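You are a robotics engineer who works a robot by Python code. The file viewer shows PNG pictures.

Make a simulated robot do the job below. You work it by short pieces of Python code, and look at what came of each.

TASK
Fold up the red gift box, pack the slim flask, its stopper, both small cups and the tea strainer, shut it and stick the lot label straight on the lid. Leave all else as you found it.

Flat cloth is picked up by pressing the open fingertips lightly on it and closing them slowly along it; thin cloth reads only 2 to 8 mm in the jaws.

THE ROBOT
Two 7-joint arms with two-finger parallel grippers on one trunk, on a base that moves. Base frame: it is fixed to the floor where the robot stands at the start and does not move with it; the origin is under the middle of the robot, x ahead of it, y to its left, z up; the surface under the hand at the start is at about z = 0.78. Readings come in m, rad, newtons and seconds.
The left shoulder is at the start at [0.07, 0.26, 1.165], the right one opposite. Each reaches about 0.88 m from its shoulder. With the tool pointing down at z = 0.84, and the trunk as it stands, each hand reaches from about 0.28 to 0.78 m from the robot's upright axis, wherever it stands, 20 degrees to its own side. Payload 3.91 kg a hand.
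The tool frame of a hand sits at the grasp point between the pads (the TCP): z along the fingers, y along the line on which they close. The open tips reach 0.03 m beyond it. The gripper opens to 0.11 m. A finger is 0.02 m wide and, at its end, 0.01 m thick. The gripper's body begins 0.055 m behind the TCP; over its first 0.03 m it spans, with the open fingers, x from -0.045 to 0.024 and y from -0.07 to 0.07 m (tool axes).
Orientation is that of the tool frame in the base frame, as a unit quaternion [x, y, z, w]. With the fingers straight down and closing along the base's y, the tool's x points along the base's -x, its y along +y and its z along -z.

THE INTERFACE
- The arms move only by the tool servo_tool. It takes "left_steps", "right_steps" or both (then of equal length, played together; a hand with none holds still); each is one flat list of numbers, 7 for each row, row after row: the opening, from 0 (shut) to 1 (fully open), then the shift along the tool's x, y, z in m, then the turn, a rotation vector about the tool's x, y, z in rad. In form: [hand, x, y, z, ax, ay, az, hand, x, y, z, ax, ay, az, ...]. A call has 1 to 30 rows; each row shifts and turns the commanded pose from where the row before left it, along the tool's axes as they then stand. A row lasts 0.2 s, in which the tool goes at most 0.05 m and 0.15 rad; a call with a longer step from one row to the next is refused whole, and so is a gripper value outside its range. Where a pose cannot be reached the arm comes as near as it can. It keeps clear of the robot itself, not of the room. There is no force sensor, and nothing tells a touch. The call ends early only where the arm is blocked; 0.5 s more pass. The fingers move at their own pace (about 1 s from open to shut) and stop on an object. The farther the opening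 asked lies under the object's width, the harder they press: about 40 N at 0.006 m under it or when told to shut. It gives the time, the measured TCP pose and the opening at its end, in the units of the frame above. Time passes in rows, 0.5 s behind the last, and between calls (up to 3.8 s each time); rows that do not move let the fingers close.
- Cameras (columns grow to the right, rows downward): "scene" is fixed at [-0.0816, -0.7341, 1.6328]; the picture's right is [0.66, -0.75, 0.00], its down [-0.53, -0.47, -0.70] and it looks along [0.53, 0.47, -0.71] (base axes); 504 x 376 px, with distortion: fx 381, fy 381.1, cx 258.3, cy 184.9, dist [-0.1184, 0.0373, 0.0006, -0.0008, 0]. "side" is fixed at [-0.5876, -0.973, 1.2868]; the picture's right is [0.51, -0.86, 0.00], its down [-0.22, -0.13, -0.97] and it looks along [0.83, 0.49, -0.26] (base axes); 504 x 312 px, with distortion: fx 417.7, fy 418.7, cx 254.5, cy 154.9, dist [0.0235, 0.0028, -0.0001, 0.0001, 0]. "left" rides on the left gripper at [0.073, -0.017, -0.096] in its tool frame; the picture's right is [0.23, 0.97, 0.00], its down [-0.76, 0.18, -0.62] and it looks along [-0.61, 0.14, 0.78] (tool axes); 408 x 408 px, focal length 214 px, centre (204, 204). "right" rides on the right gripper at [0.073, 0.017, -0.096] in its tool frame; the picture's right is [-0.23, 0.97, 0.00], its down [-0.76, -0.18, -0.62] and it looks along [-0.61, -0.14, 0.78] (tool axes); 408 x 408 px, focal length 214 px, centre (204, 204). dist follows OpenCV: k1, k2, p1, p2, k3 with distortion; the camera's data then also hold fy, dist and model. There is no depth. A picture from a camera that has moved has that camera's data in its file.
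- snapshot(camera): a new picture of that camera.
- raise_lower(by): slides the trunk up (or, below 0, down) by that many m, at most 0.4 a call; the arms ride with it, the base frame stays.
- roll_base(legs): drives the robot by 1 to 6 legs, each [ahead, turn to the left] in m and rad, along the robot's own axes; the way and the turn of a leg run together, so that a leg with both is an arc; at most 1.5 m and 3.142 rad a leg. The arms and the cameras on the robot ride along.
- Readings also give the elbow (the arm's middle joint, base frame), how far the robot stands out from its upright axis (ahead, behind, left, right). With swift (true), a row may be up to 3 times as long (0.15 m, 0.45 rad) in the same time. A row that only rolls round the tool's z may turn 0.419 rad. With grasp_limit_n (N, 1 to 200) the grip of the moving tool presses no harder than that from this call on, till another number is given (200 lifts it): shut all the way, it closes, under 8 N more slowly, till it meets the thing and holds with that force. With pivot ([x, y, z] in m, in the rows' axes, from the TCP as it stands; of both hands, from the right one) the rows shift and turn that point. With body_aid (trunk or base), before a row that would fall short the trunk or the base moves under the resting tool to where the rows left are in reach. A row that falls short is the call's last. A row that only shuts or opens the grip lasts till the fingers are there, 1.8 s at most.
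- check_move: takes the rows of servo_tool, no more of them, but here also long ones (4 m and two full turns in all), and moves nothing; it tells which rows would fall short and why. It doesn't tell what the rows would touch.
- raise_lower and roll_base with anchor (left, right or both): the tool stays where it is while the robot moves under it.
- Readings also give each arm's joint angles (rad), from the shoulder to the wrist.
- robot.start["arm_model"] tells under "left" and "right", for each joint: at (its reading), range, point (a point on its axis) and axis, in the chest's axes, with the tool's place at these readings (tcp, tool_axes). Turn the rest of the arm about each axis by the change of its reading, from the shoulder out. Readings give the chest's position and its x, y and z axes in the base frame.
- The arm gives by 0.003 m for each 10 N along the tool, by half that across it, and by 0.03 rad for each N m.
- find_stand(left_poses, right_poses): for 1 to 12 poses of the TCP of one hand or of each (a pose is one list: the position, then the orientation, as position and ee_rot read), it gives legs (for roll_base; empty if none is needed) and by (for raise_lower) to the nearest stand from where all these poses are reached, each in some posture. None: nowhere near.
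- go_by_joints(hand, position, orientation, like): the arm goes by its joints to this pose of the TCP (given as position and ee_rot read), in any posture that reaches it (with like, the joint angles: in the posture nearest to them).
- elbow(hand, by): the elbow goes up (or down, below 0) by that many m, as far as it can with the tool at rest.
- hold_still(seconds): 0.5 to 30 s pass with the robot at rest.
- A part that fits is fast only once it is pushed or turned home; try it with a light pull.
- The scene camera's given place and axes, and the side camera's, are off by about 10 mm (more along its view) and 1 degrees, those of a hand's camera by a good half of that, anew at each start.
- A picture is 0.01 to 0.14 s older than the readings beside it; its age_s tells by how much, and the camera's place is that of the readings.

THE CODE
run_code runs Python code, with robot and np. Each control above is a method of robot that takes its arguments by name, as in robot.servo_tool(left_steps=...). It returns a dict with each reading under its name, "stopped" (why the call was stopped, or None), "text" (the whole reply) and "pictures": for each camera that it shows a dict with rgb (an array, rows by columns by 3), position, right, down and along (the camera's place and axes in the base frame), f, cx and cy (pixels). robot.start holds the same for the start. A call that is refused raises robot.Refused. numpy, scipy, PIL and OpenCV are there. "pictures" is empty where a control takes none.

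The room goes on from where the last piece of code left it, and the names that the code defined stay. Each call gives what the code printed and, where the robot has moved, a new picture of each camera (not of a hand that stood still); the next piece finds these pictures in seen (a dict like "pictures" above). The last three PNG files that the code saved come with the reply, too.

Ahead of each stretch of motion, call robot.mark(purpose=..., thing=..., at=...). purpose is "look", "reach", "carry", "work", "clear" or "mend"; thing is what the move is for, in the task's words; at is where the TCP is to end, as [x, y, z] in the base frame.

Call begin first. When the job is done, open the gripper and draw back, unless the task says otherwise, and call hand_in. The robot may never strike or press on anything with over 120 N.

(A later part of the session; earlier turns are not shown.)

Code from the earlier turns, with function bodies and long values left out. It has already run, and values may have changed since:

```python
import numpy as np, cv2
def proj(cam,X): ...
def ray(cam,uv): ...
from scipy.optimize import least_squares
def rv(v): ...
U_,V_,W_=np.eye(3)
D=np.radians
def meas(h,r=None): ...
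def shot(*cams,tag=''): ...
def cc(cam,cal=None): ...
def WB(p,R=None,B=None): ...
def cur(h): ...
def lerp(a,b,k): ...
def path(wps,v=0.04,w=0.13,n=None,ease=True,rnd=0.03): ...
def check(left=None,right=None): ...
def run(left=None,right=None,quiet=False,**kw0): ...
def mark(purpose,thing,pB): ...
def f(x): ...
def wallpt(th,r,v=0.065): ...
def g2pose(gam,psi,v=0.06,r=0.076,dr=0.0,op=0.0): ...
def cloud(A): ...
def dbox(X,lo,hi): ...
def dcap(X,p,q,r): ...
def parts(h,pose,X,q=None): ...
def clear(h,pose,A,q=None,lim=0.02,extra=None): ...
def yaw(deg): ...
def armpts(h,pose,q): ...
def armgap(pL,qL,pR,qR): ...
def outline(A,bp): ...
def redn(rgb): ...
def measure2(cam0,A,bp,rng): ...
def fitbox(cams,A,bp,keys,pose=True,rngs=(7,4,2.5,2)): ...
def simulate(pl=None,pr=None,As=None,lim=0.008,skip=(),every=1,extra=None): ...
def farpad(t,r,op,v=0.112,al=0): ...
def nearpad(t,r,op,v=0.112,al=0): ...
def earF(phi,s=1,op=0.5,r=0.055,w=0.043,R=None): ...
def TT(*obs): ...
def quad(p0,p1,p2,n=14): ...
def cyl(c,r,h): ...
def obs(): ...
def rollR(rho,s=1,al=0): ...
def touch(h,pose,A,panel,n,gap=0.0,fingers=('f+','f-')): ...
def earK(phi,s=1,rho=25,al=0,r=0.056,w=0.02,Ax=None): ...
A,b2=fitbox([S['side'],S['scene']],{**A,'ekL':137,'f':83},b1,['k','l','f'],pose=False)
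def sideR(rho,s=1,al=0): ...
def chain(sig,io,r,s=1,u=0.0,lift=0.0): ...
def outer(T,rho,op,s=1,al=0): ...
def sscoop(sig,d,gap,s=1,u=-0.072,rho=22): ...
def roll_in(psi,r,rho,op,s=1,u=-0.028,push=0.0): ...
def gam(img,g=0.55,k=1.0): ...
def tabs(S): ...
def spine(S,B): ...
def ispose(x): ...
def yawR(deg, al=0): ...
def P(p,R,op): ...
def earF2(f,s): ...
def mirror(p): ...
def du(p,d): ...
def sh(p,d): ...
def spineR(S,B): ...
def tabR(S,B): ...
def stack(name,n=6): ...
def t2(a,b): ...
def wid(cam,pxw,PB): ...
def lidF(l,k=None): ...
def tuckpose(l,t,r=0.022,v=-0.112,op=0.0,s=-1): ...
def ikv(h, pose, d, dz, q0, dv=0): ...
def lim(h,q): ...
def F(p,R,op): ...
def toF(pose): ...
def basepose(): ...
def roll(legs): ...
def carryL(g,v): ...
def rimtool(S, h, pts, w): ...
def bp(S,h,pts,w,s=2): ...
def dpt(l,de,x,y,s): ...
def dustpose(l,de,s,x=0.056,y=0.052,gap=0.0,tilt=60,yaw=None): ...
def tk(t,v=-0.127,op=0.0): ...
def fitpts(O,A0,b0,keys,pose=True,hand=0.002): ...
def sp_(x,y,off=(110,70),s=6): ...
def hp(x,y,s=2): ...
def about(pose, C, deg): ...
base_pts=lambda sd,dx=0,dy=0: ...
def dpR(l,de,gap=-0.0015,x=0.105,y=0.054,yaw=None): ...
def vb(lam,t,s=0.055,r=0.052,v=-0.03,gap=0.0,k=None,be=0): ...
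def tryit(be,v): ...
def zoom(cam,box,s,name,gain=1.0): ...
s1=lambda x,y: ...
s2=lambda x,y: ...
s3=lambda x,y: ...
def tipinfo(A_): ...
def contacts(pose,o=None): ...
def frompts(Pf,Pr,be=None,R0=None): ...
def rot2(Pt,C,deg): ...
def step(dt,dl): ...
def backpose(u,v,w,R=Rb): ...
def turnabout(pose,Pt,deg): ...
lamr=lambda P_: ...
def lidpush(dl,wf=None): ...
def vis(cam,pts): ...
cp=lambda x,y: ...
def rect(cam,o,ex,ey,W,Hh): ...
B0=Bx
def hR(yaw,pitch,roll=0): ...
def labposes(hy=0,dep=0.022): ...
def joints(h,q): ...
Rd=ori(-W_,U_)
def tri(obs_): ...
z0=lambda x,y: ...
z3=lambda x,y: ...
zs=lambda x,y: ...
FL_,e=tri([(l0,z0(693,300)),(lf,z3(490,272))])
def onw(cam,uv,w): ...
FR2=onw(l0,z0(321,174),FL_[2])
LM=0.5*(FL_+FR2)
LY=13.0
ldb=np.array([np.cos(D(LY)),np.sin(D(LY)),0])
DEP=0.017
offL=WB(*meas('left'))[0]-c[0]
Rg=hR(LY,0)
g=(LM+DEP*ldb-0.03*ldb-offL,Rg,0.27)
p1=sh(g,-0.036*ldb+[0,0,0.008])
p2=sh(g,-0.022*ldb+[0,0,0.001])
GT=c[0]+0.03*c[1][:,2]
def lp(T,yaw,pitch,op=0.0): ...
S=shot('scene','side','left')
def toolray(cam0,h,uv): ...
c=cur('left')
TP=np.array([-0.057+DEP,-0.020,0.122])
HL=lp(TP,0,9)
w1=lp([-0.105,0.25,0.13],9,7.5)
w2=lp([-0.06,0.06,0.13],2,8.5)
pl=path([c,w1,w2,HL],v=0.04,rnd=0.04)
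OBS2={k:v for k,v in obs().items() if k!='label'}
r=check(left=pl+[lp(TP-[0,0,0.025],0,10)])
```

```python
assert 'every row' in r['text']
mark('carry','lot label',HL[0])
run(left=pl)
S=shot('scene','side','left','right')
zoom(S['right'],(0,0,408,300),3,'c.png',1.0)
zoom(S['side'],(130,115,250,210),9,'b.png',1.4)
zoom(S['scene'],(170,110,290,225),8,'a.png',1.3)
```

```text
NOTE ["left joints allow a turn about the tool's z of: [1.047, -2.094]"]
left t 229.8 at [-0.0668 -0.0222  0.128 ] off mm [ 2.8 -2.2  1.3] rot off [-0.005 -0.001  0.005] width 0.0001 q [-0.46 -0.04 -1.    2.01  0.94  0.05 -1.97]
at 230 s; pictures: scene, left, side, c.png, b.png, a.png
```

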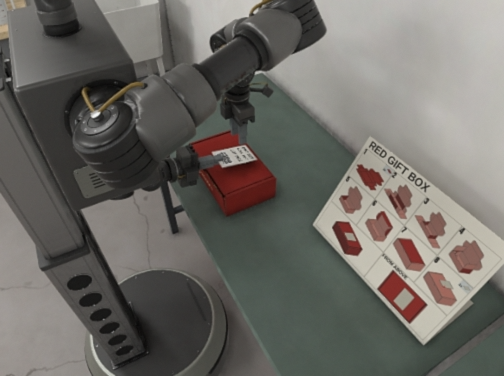

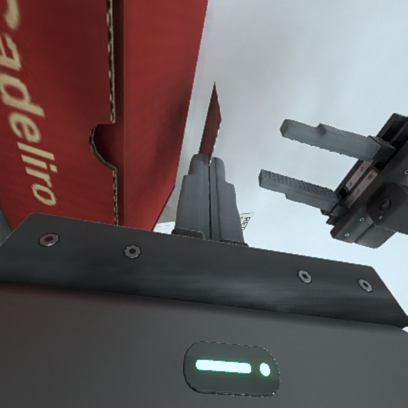

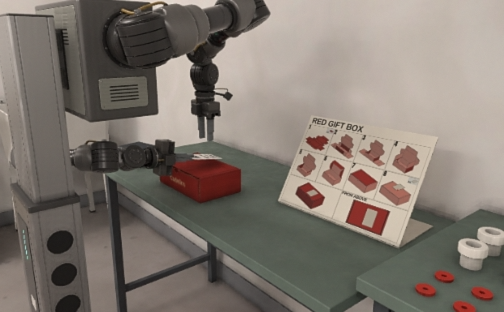

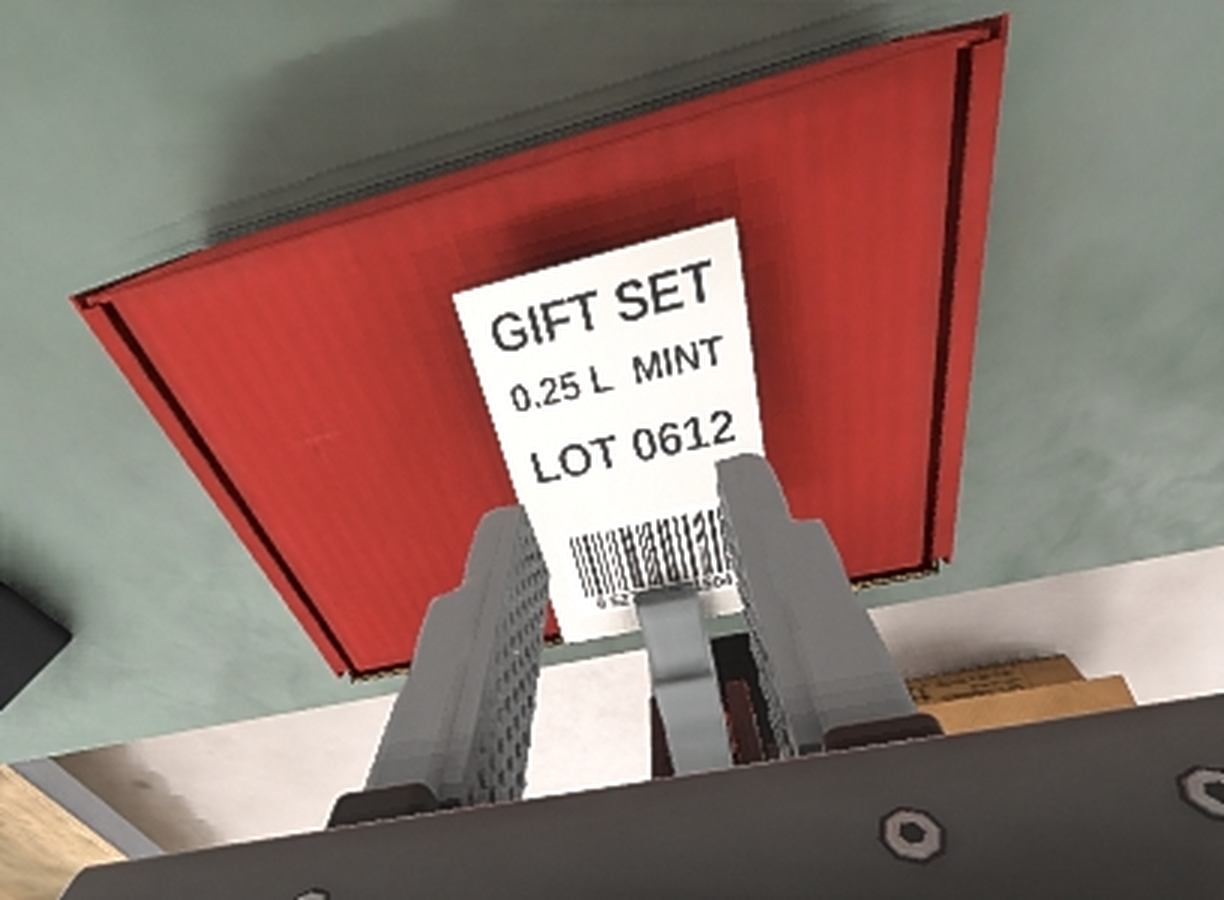

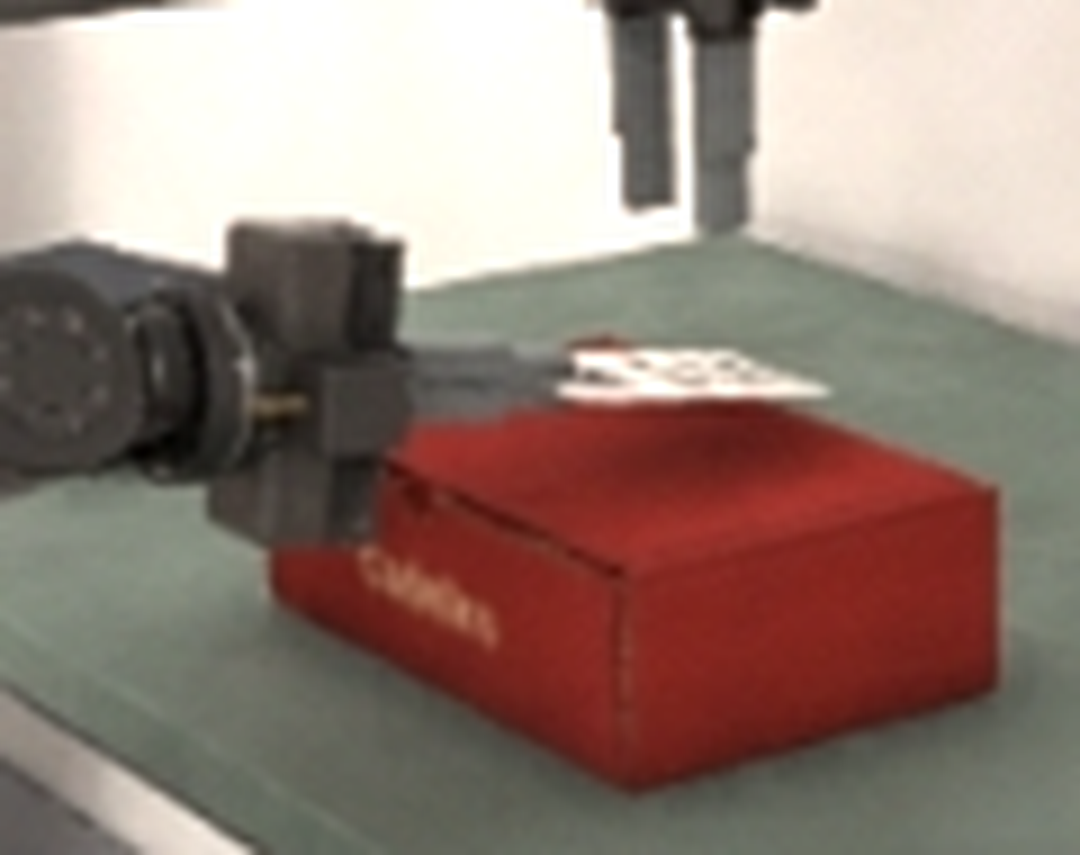

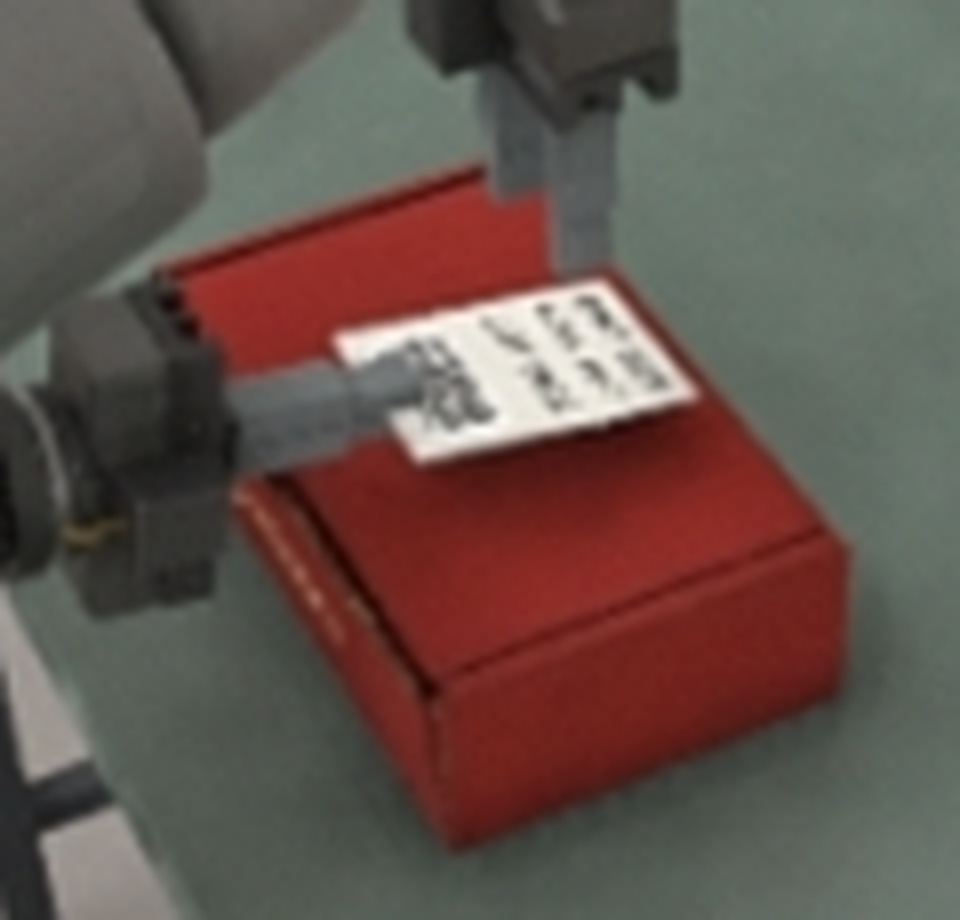

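```python
def boxtop(cam,pts,w=0.084):
    X=np.array([onw(cam,p,w) for p in pts])   # BL, BR, FR, FL
    yaws=[np.degrees(np.arctan2(*(X[0]-X[1])[[1,0]]))-90,np.degrees(np.arctan2(*(X[3]-X[2])[[1,0]]))-90,np.degrees(np.arctan2(*(X[0]-X[3])[[1,0]])),np.degrees(np.arctan2(*(X[1]-X[2])[[1,0]]))]
    print('box corners',np.round(X[:,:2],4).tolist(),'centre',np.round(X.mean(0)[:2],4),'yaws',np.round(yaws,2));return X.mean(0),np.mean(yaws[:2])*0.6+np.mean(yaws[2:])*0.4
rt=cc(S['right']);scn=cc(S['scene']);sdc=cc(S['side'])
bc,by=boxtop(rt,[z3(70,297),z3(1008,14),z3(951,558),z3(338,678)])
def labcorners(x):
    R=rv(x[3]*W_)@rv(x[4]*V_)@rv(x[5]*U_);return np.array([x[:3]+R@[a*x[6]/2,b*x[7]/2,0] for a,b in((1,1),(1,-1),(-1,-1),(-1,1))])
def fitlab(O,x0,prior):
    def f(x):
        X=labcorners(x)@B0[1].T+B0[0];R=[]
        for cam,ix,uv,sg in O:
            if isinstance(ix,int): R+=list((proj(cam,X[ix])[0]-uv)/sg)
            else:
                d=np.ravel(ray(cam,uv));n=np.cross(X[ix[0]]-cam['position'],X[ix[1]]-cam['position']);R.append(cam['f']*d@n/np.linalg.norm(n)/np.linalg.norm(d)/sg)
        return np.r_[R,(x-x0)/prior]
    s=least_squares(f,x0,x_scale=1e-3);x=s.x
    print('label centre',np.round(x[:3],4),'yaw,pitch,roll',np.round(np.degrees(x[3:6]),2),'size',np.round(x[6:],4),'res',np.round(s.fun[:-8],1));return x
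s4=lambda x,y:sp_(x,y,(170,110),8);s5=lambda x,y:sp_(x,y,(130,115),9)
O=[(rt,0,z3(453,294),.4),(rt,1,z3(735,217),.4),(rt,3,z3(566,641),.4),(rt,(1,2),z3(763,448),.4),(rt,(0,3),z3(519,495),.4),(rt,(2,3),z3(730,615),.6),
   (scn,0,s4(607,278),1.5),(scn,1,s4(698,399),1.5),(scn,2,s4(419,464),1.5),(scn,3,s4(333,334),1.5),(sdc,1,s5(830,392),1.5)]
xl=fitlab(O,np.array([0,-0.02,0.116,0,D(9),0,0.114,0.076]),np.array([.05,.05,.005,1,D(1),D(1),.002,.001]))
print('rel. box: centre',np.round(xl[:2]-bc[:2],4),'yaw',np.degrees(xl[3])-by,'corners w',np.round(labcorners(xl)[:,2],4))
```

```text
box corners [[0.083, 0.1318], [0.083, -0.1354], [-0.0801, -0.1355], [-0.082, 0.1323]] centre [ 0.001  -0.0017] yaws [-0.01  0.41 -0.21  0.04]
label centre [ 0.0037 -0.0247  0.1159] yaw,pitch,roll [-0.11  8.67 -0.84] size [0.1141 0.0758] res [ 0.4 -0.1  0.   0.1 -0.   0.8  0.1 -0.4 -1.2 -0.1  0.5  0.3 -0.2  0.2
 -0.1  0.   0.7  0.7 -0.2]
rel. box: centre [ 0.0027 -0.023 ] yaw -0.2005004440040757 corners w [0.1068 0.1079 0.1251 0.124 ]
at 230 s; pictures: none, as the robot has not moved
```

```python
c=cur('left');T0=c[0]+0.03*c[1][:,2]
R1=rv(D(0.2)*W_)@rv(D(0.5)*U_)@rv(D(0.3)*V_)@c[1];T1=T0+[-0.0025,0.003,-0.0228]
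E=(T1-0.03*R1[:,2],R1,0.0)
pl=[lerp(c,E,k) for k in(0.25,0.6,0.88,1.0)]
pl[0]=(np.r_[lerp(c,E,0.6)[0][:2],pl[0][0][2]],lerp(c,E,0.6)[1],0.0);pl[1]=(np.r_[E[0][:2],pl[1][0][2]],R1,0.0);pl[2]=(np.r_[E[0][:2],pl[2][0][2]],R1,0.0)
cr=cur('right');PIN=(np.array([0.0575,-0.0213,0.1135]),Rd,cr[2])
pr=[(np.array(p),Rd,cr[2]) for p in([0.028,-0.0205,0.194],[0.044,-0.021,0.171],[0.054,-0.0213,0.148],[0.0575,-0.0213,0.130],[0.0575,-0.0213,0.119],PIN[0])]
simulate(pl,pr,A,lim=0.012,extra=OBS2);r=check(left=pl,right=pr);assert 'every row' in r['text']
mark('carry','lot label',E[0])
run(left=pl,right=pr)
S=shot('scene','side','left','right')
zoom(S['right'],(0,0,408,300),3,'c.png',1.0)
zoom(S['left'],(100,20,320,240),5,'b.png',1.5)
zoom(S['scene'],(170,110,290,225),8,'a.png',1.3)
```

```text
0 gap 0.130  l [-0.071 -0.018  0.121] [] r [ 0.028 -0.02   0.194] []
1 gap 0.138  l [-0.072 -0.017  0.113] [] r [ 0.044 -0.021  0.171] []
2 gap 0.142  l [-0.072 -0.017  0.107] [(9, 'f-', 'l'), (11, 'f-', 'f'), (11, 'f-', 't')] r [ 0.054 -0.021  0.148] []
3 gap 0.141  l [-0.072 -0.017  0.104] [(6, 'f-', 'l'), (8, 'f-', 't'), (9, 'f-', 'f')] r [ 0.058 -0.021  0.13 ] []
4 gap 0.139  r [ 0.058 -0.021  0.119] [(8, 'f+', 'l'), (8, 'f-', 'l')]
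5 gap 0.138  r [ 0.058 -0.021  0.114] [(2, 'f+', 'l'), (2, 'f-', 'l')]
CHECK: every row is in reach
NOTE ["left joints allow a turn about the tool's z of: [1.222, -1.92]", "right joints allow a turn about the tool's z of: [2.967, -3.316]"]
left t 231.3 at [-0.0703 -0.018   0.1038] off mm [ 1.8 -0.8 -0.2] rot off [-0.002 -0.005  0.003] width 0.0001 q [-0.46 -0.02 -0.99  1.94  0.95  0.09 -1.89]
right t 231.3 at [ 0.0606 -0.0225  0.1152] off mm [ 3.1 -1.2  1.7] rot off [0.001 0.004 0.   ] width 0.0387 q [ 1.63 -0.2  -2.14  1.53 -0.99  0.08  0.16]
at 231 s; pictures: scene, right, left, side, c.png, b.png, a.png
```

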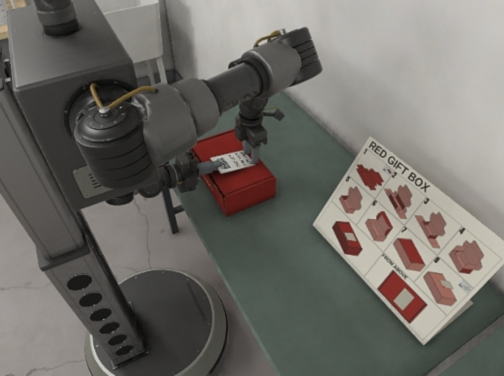

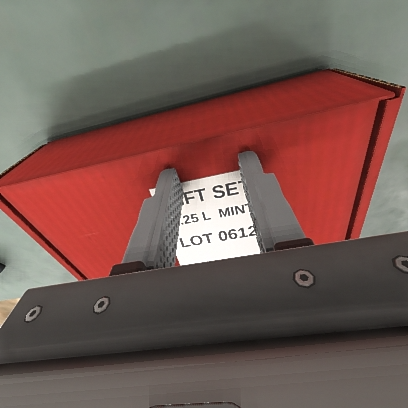

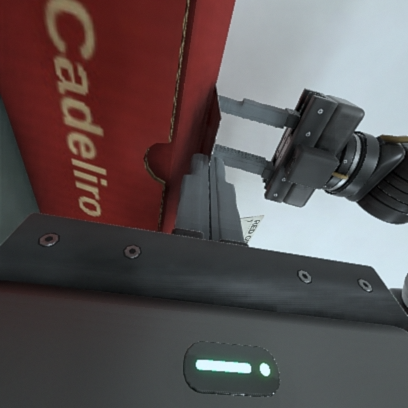

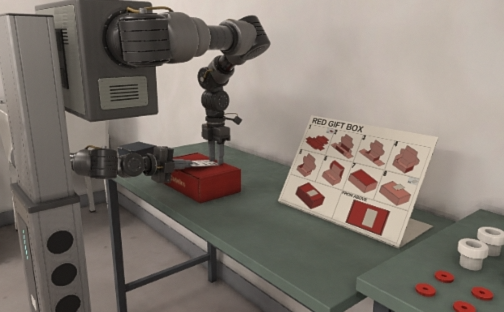

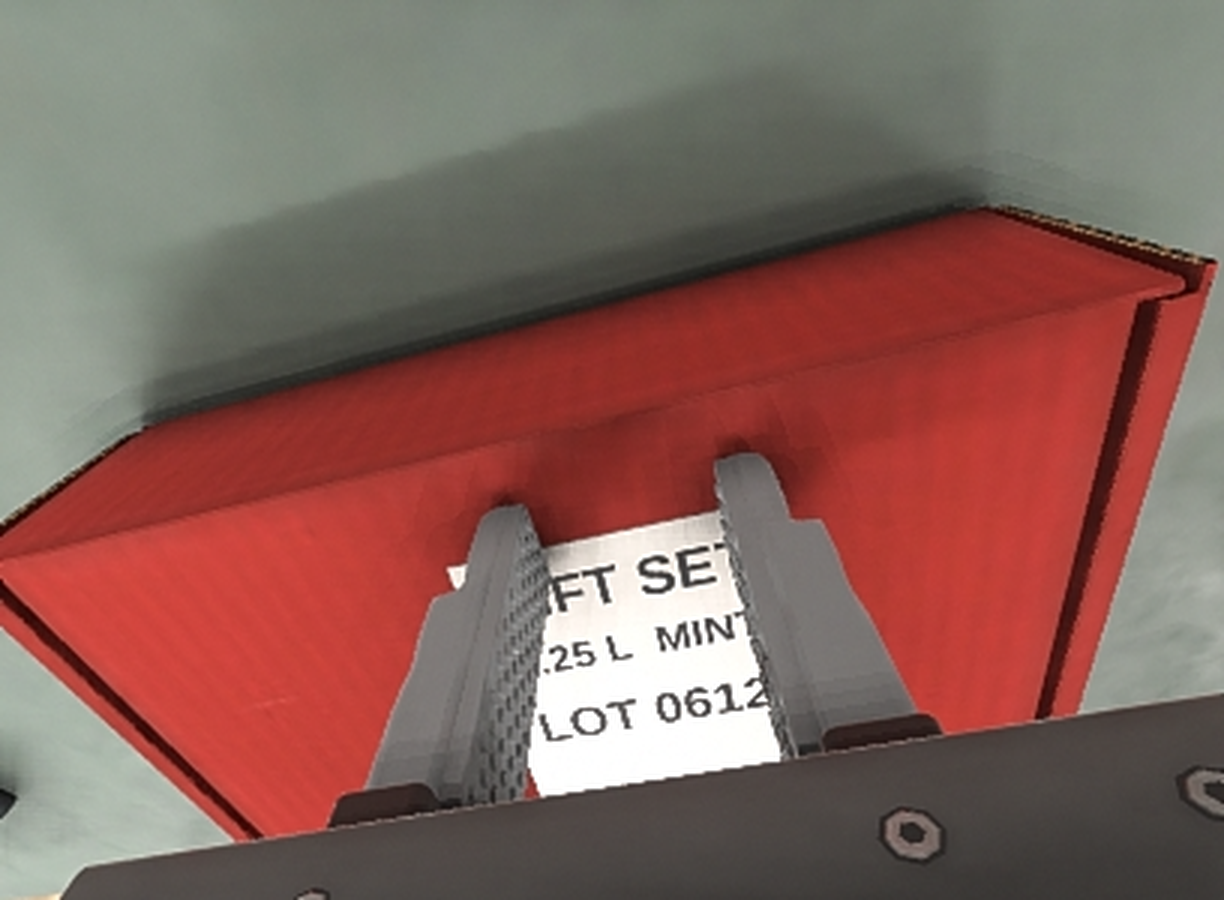

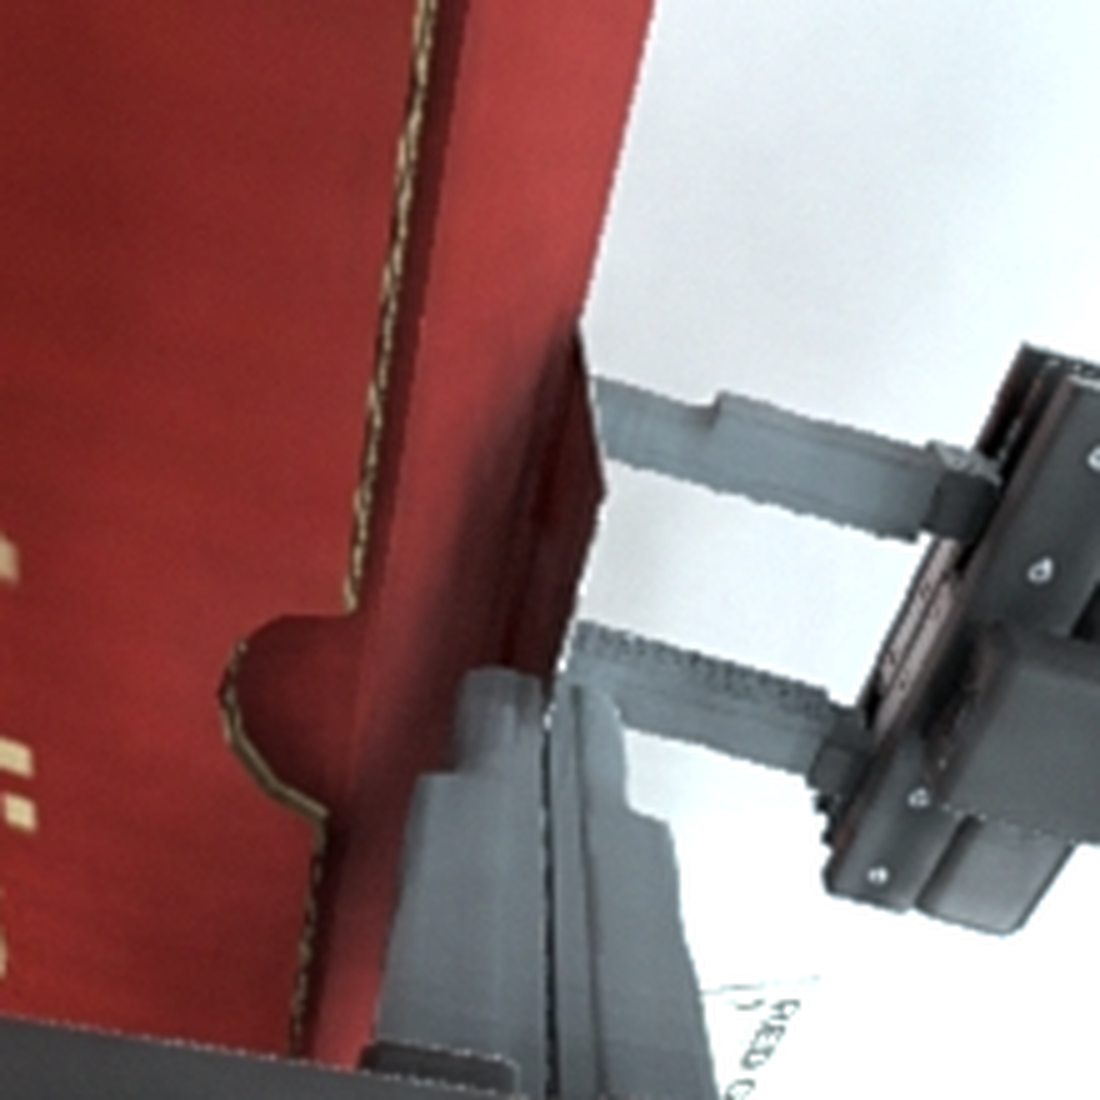

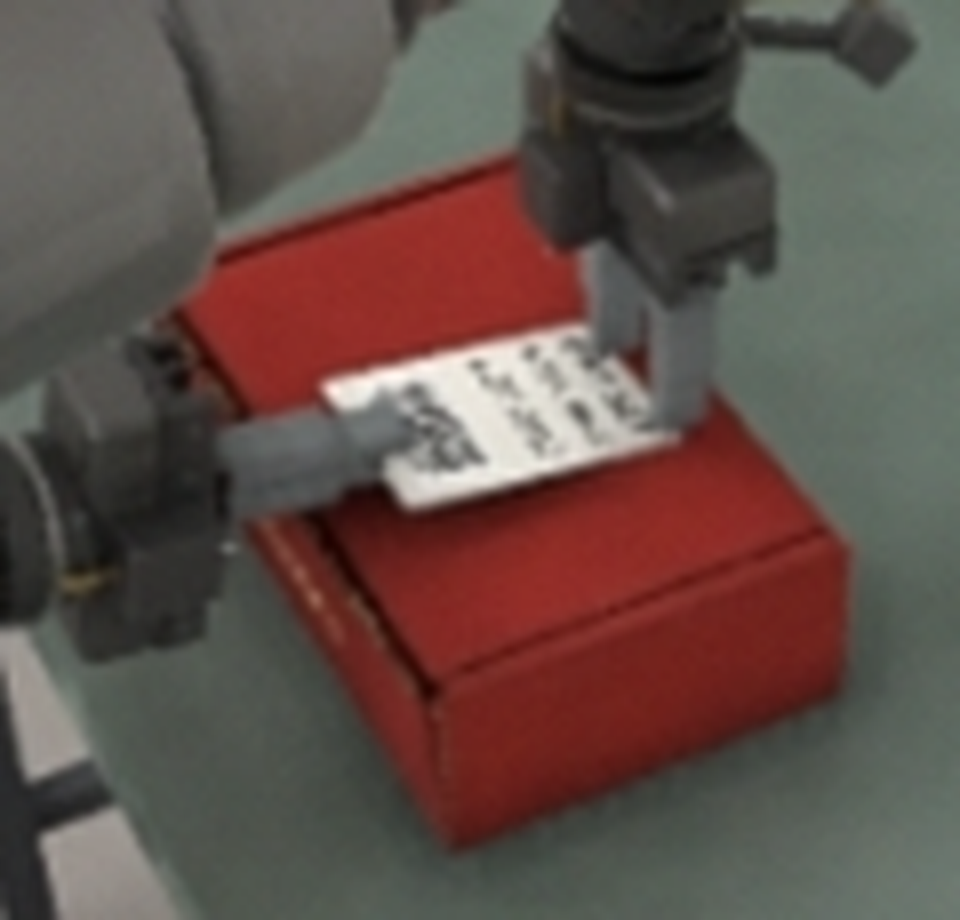

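```python
cr=cur('right');c=cur('left')
pr=[sh(cr,[0,0,-0.002])]*2
mark('work','lot label',pr[-1][0]);run(right=pr)
o=(c[0]+[0,0,0.002],c[1],0.07);zb=-c[1][:,2]
pl=[o,sh(o,0.006*zb),sh(o,0.018*zb),sh(o,0.036*zb),sh(o,0.058*zb),sh(o,0.07*zb)]
r=check(left=pl);assert 'every row' in r['text']
mark('clear','lot label',pl[-1][0]);run(left=pl)
S=shot('scene','side','left','right')
zoom(S['right'],(0,0,408,300),3,'c.png',1.0)
zoom(S['left'],(100,20,320,240),5,'b.png',1.5)
zoom(S['scene'],(170,110,290,225),8,'a.png',1.3)
```

```text
NOTE ["right joints allow a turn about the tool's z of: [2.967, -3.316]"]
right t 231.8 at [ 0.0584 -0.0235  0.115 ] off mm [ 0.9 -2.2  3.5] rot off [0.001 0.004 0.   ] width 0.0387 q [ 1.63 -0.2  -2.14  1.53 -0.99  0.08  0.16]
CHECK: every row is in reach
NOTE ["left joints allow a turn about the tool's z of: [1.047, -0.698]"]
left t 234.7 at [-0.1405 -0.0186  0.1169] off mm [ 0.6 -1.1 -0.4] rot off [-0.001 -0.001  0.005] width 0.0079 q [-0.32  0.1  -1.47  1.96  1.45  0.12 -1.86]
at 235 s; pictures: scene, left, side, c.png, b.png, a.png
```

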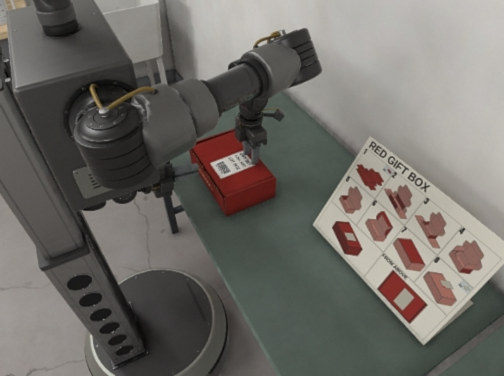

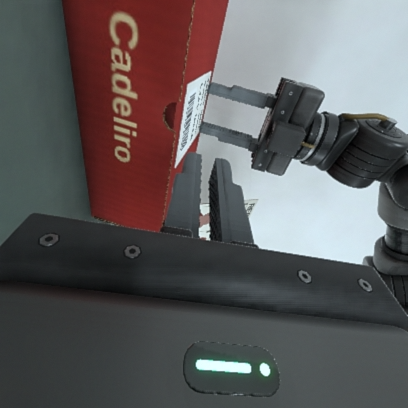

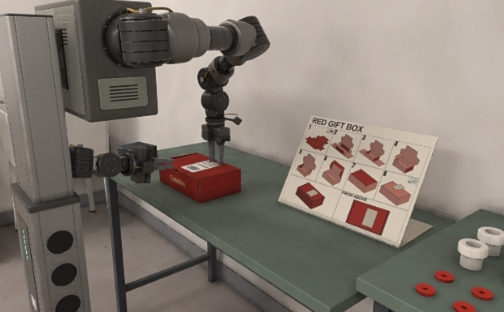

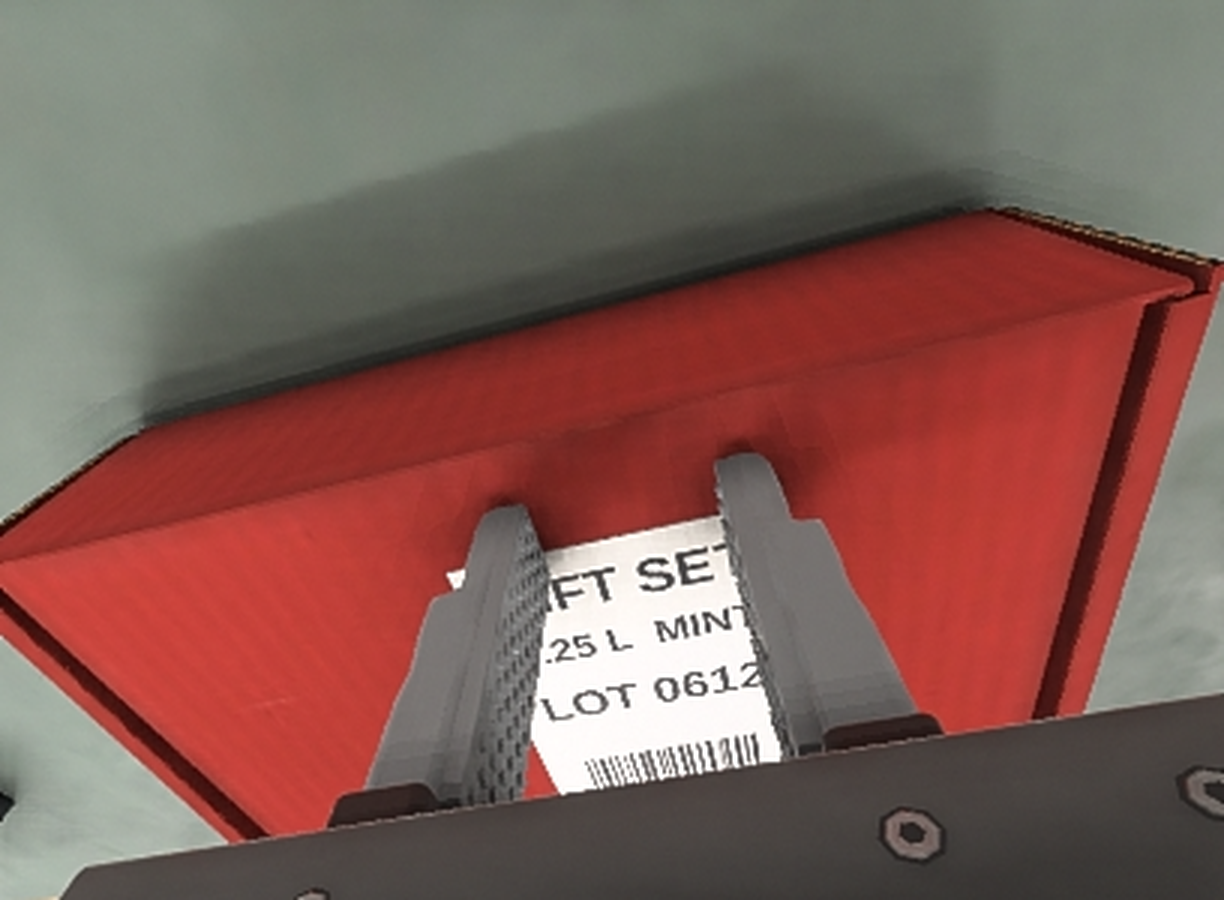

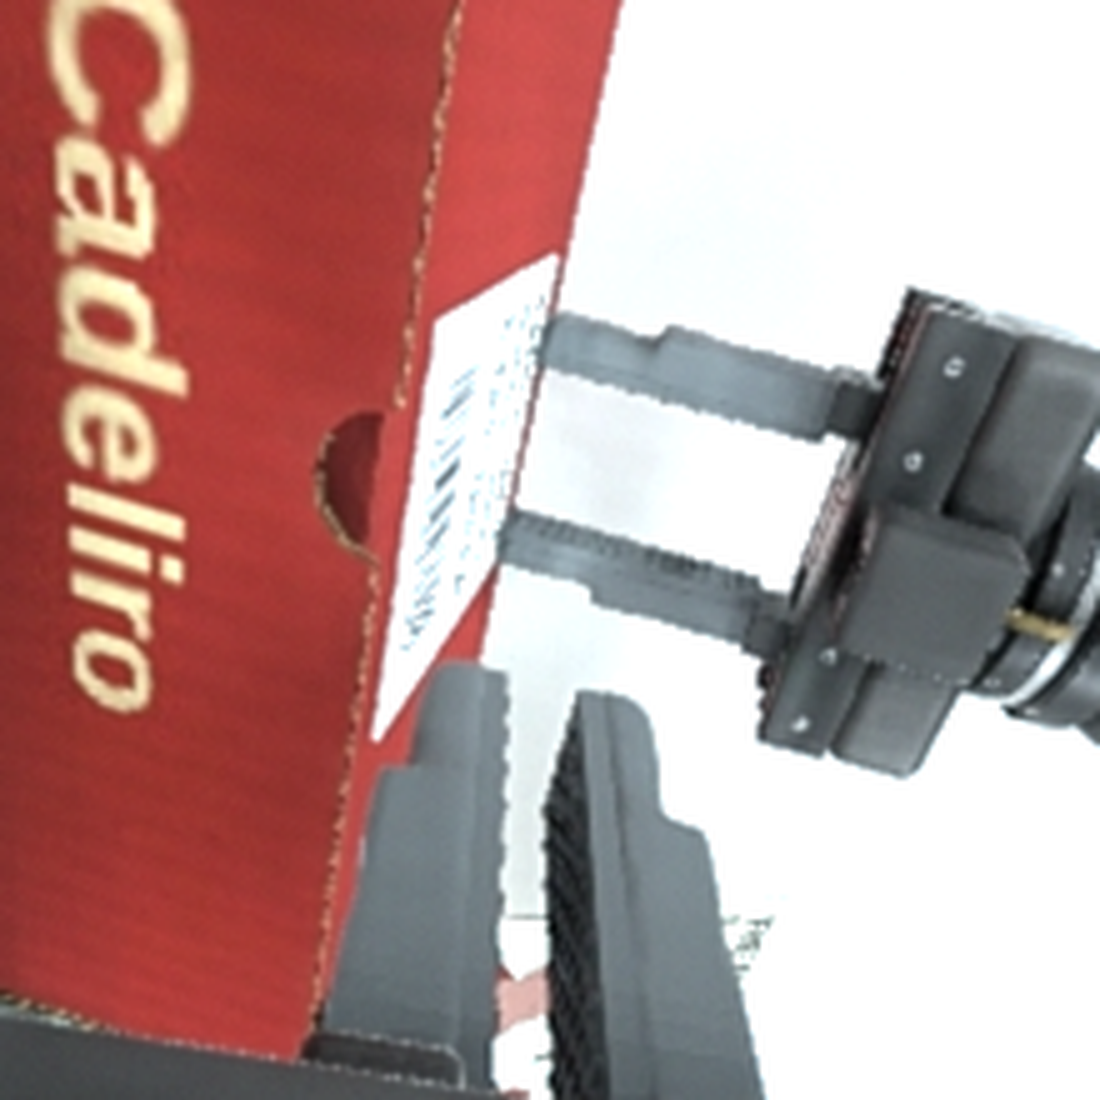

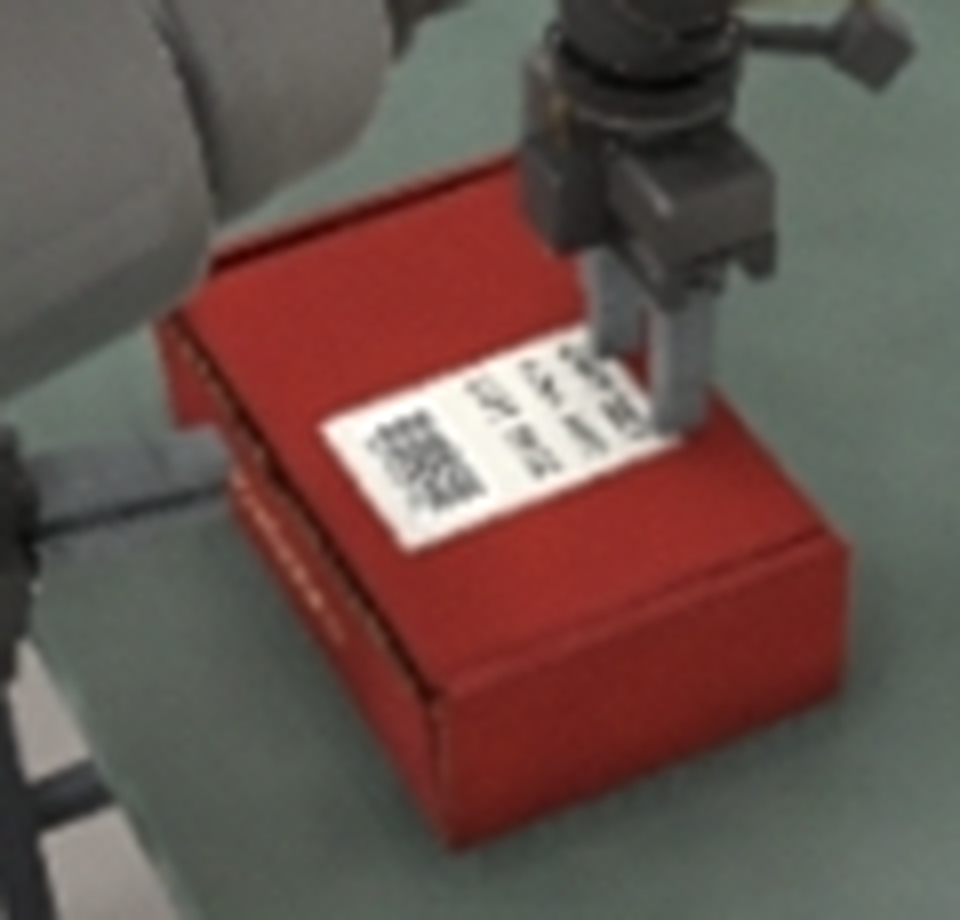

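```python
cr=cur('right');opn=cr[2]
def dab(u0,u1,wt,hold=1):
    Pp=lambda u,w:(np.array([u,-0.0208,w+0.03]),Rd,opn)
    return [Pp(u0,0.091),Pp(u0+0.75*(u1-u0),0.093),Pp(u1,0.087),Pp(u1,wt+0.001),Pp(u1,wt)]+[Pp(u1,wt)]*hold
pr=dab(0.0575,0.028,0.0792)+dab(0.028,-0.002,0.0778)
simulate(None,pr,A,lim=-1,extra=OBS2,every=4);r=check(right=pr);assert 'every row' in r['text']
mark('work','lot label',pr[-1][0]);run(right=pr)
S=shot('scene','side','left','right')
zoom(S['right'],(0,0,408,300),3,'c.png',1.0)
zoom(S['left'],(100,20,320,240),5,'b.png',1.2)
zoom(S['side'],(150,125,250,210),11,'a.png',1.4)
```

```text
0 gap 0.206  r [ 0.058 -0.021  0.121] []
4 gap 0.175  r [ 0.028 -0.021  0.109] []
8 gap 0.146  r [-0.002 -0.021  0.117] []
11 gap 0.145  r [-0.002 -0.021  0.108] []
CHECK: every row is in reach
NOTE ["right joints allow a turn about the tool's z of: [2.793, -3.491]"]
right t 237.3 at [-0.0004 -0.0228  0.1106] off mm [ 1.6 -2.   2.8] rot off [-0.003 -0.007  0.002] width 0.0389 q [ 1.61 -0.21 -2.1   1.73 -1.04 -0.05  0.33]
at 237 s; pictures: scene, right, side, c.png, b.png, a.png
```

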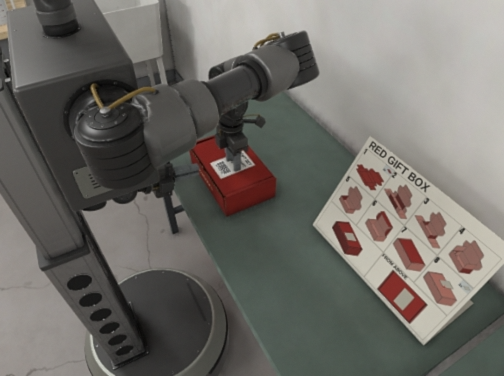

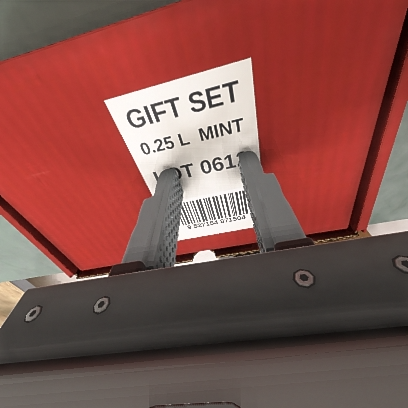

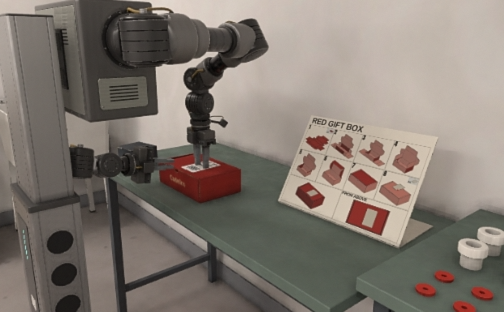

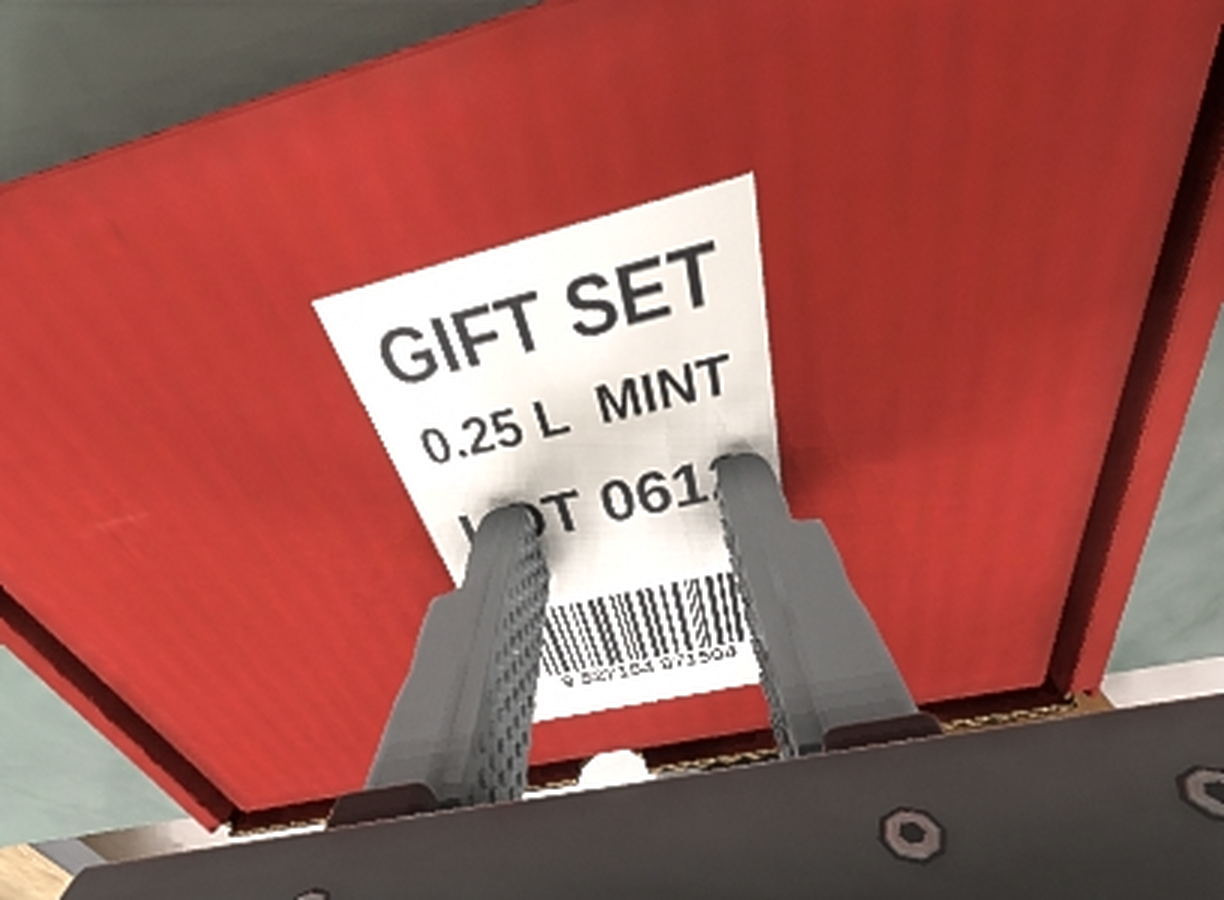

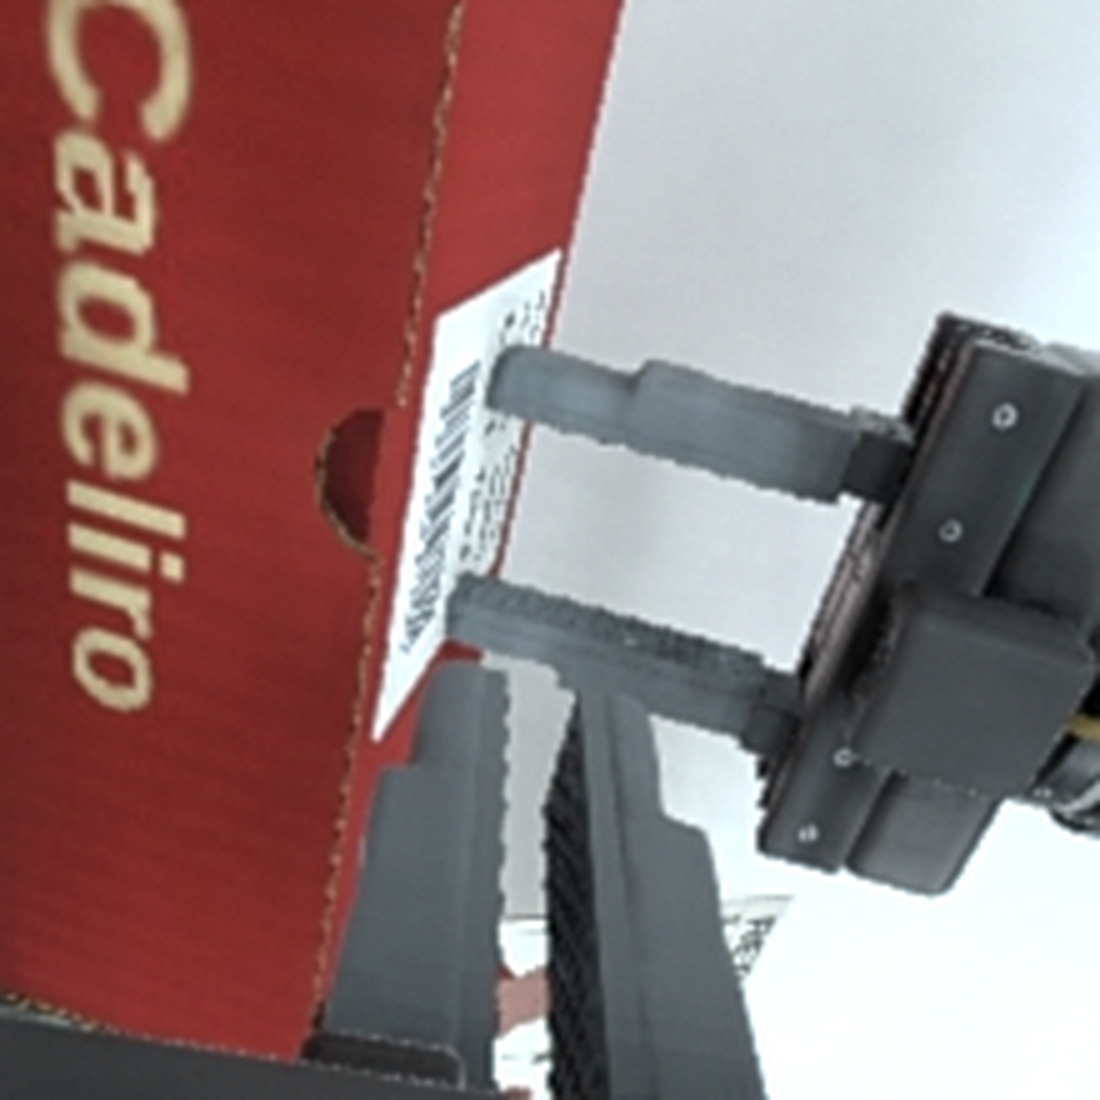

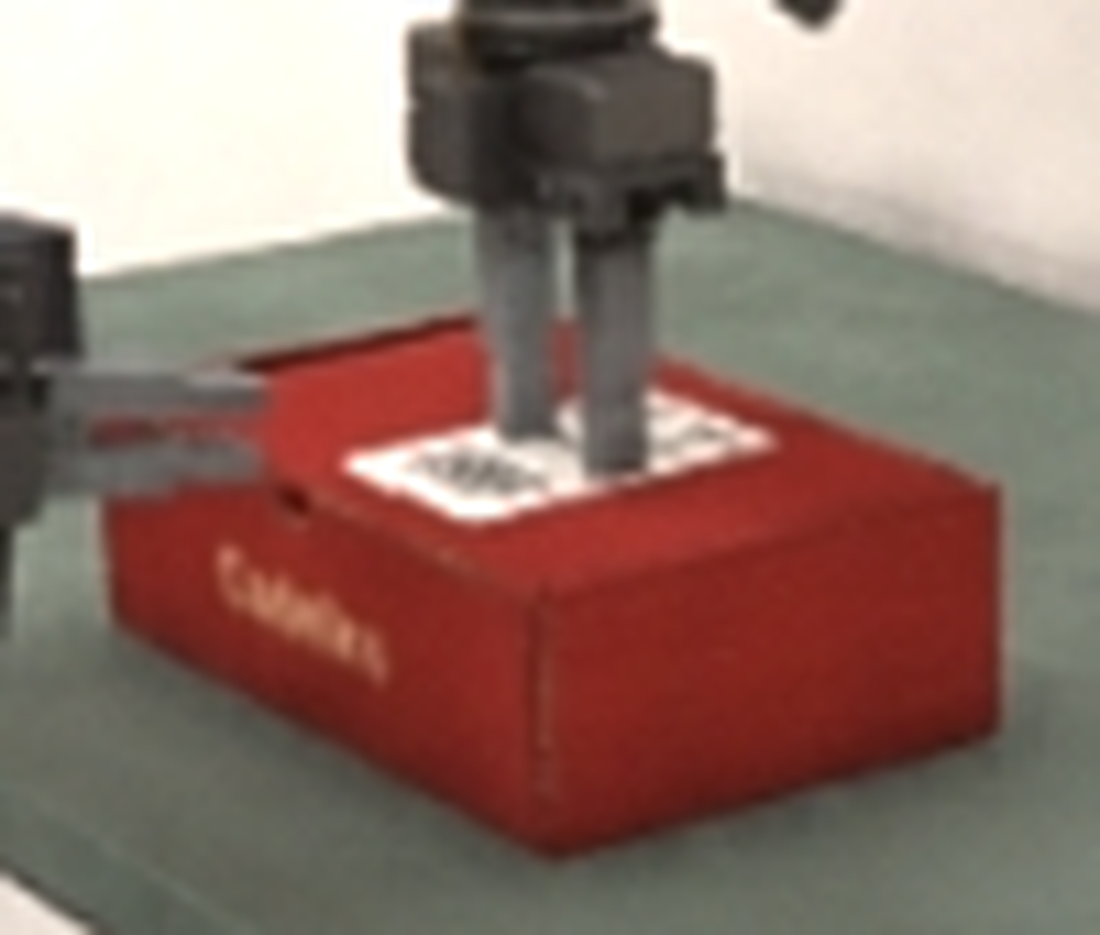

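```python
cr=cur('right')
pr=[sh(cr,[0,0,-0.002])]*3+dab(-0.002,-0.026,0.0753,hold=1)+dab(-0.026,-0.047,0.0748,hold=1)
simulate(None,pr,A,lim=-1,extra=OBS2,every=4);r=check(right=pr);assert 'every row' in r['text']
mark('work','lot label',pr[-1][0]);run(right=pr)
S=shot('scene','side','left','right')
zoom(S['right'],(0,0,408,300),3,'c.png',1.0)
zoom(S['left'],(100,20,320,240),5,'b.png',1.2)
zoom(S['side'],(150,125,250,210),11,'a.png',1.4)
```

```text
0 gap 0.145  r [-0.002 -0.021  0.106] []
4 gap 0.129  r [-0.02  -0.021  0.123] []
8 gap 0.121  r [-0.026 -0.021  0.105] []
12 gap 0.100  r [-0.047 -0.021  0.106] []
14 gap 0.100  r [-0.047 -0.021  0.105] []
CHECK: every row is in reach
NOTE ["right joints allow a turn about the tool's z of: [2.618, -3.491]"]
right t 240.4 at [-0.0459 -0.0214  0.1099] off mm [ 1.1 -0.6  5.1] rot off [-0.001 -0.006  0.002] width 0.0389 q [ 1.56 -0.22 -2.05  1.85 -1.12 -0.14  0.46]
at 240 s; pictures: scene, right, side, c.png, b.png, a.png
```

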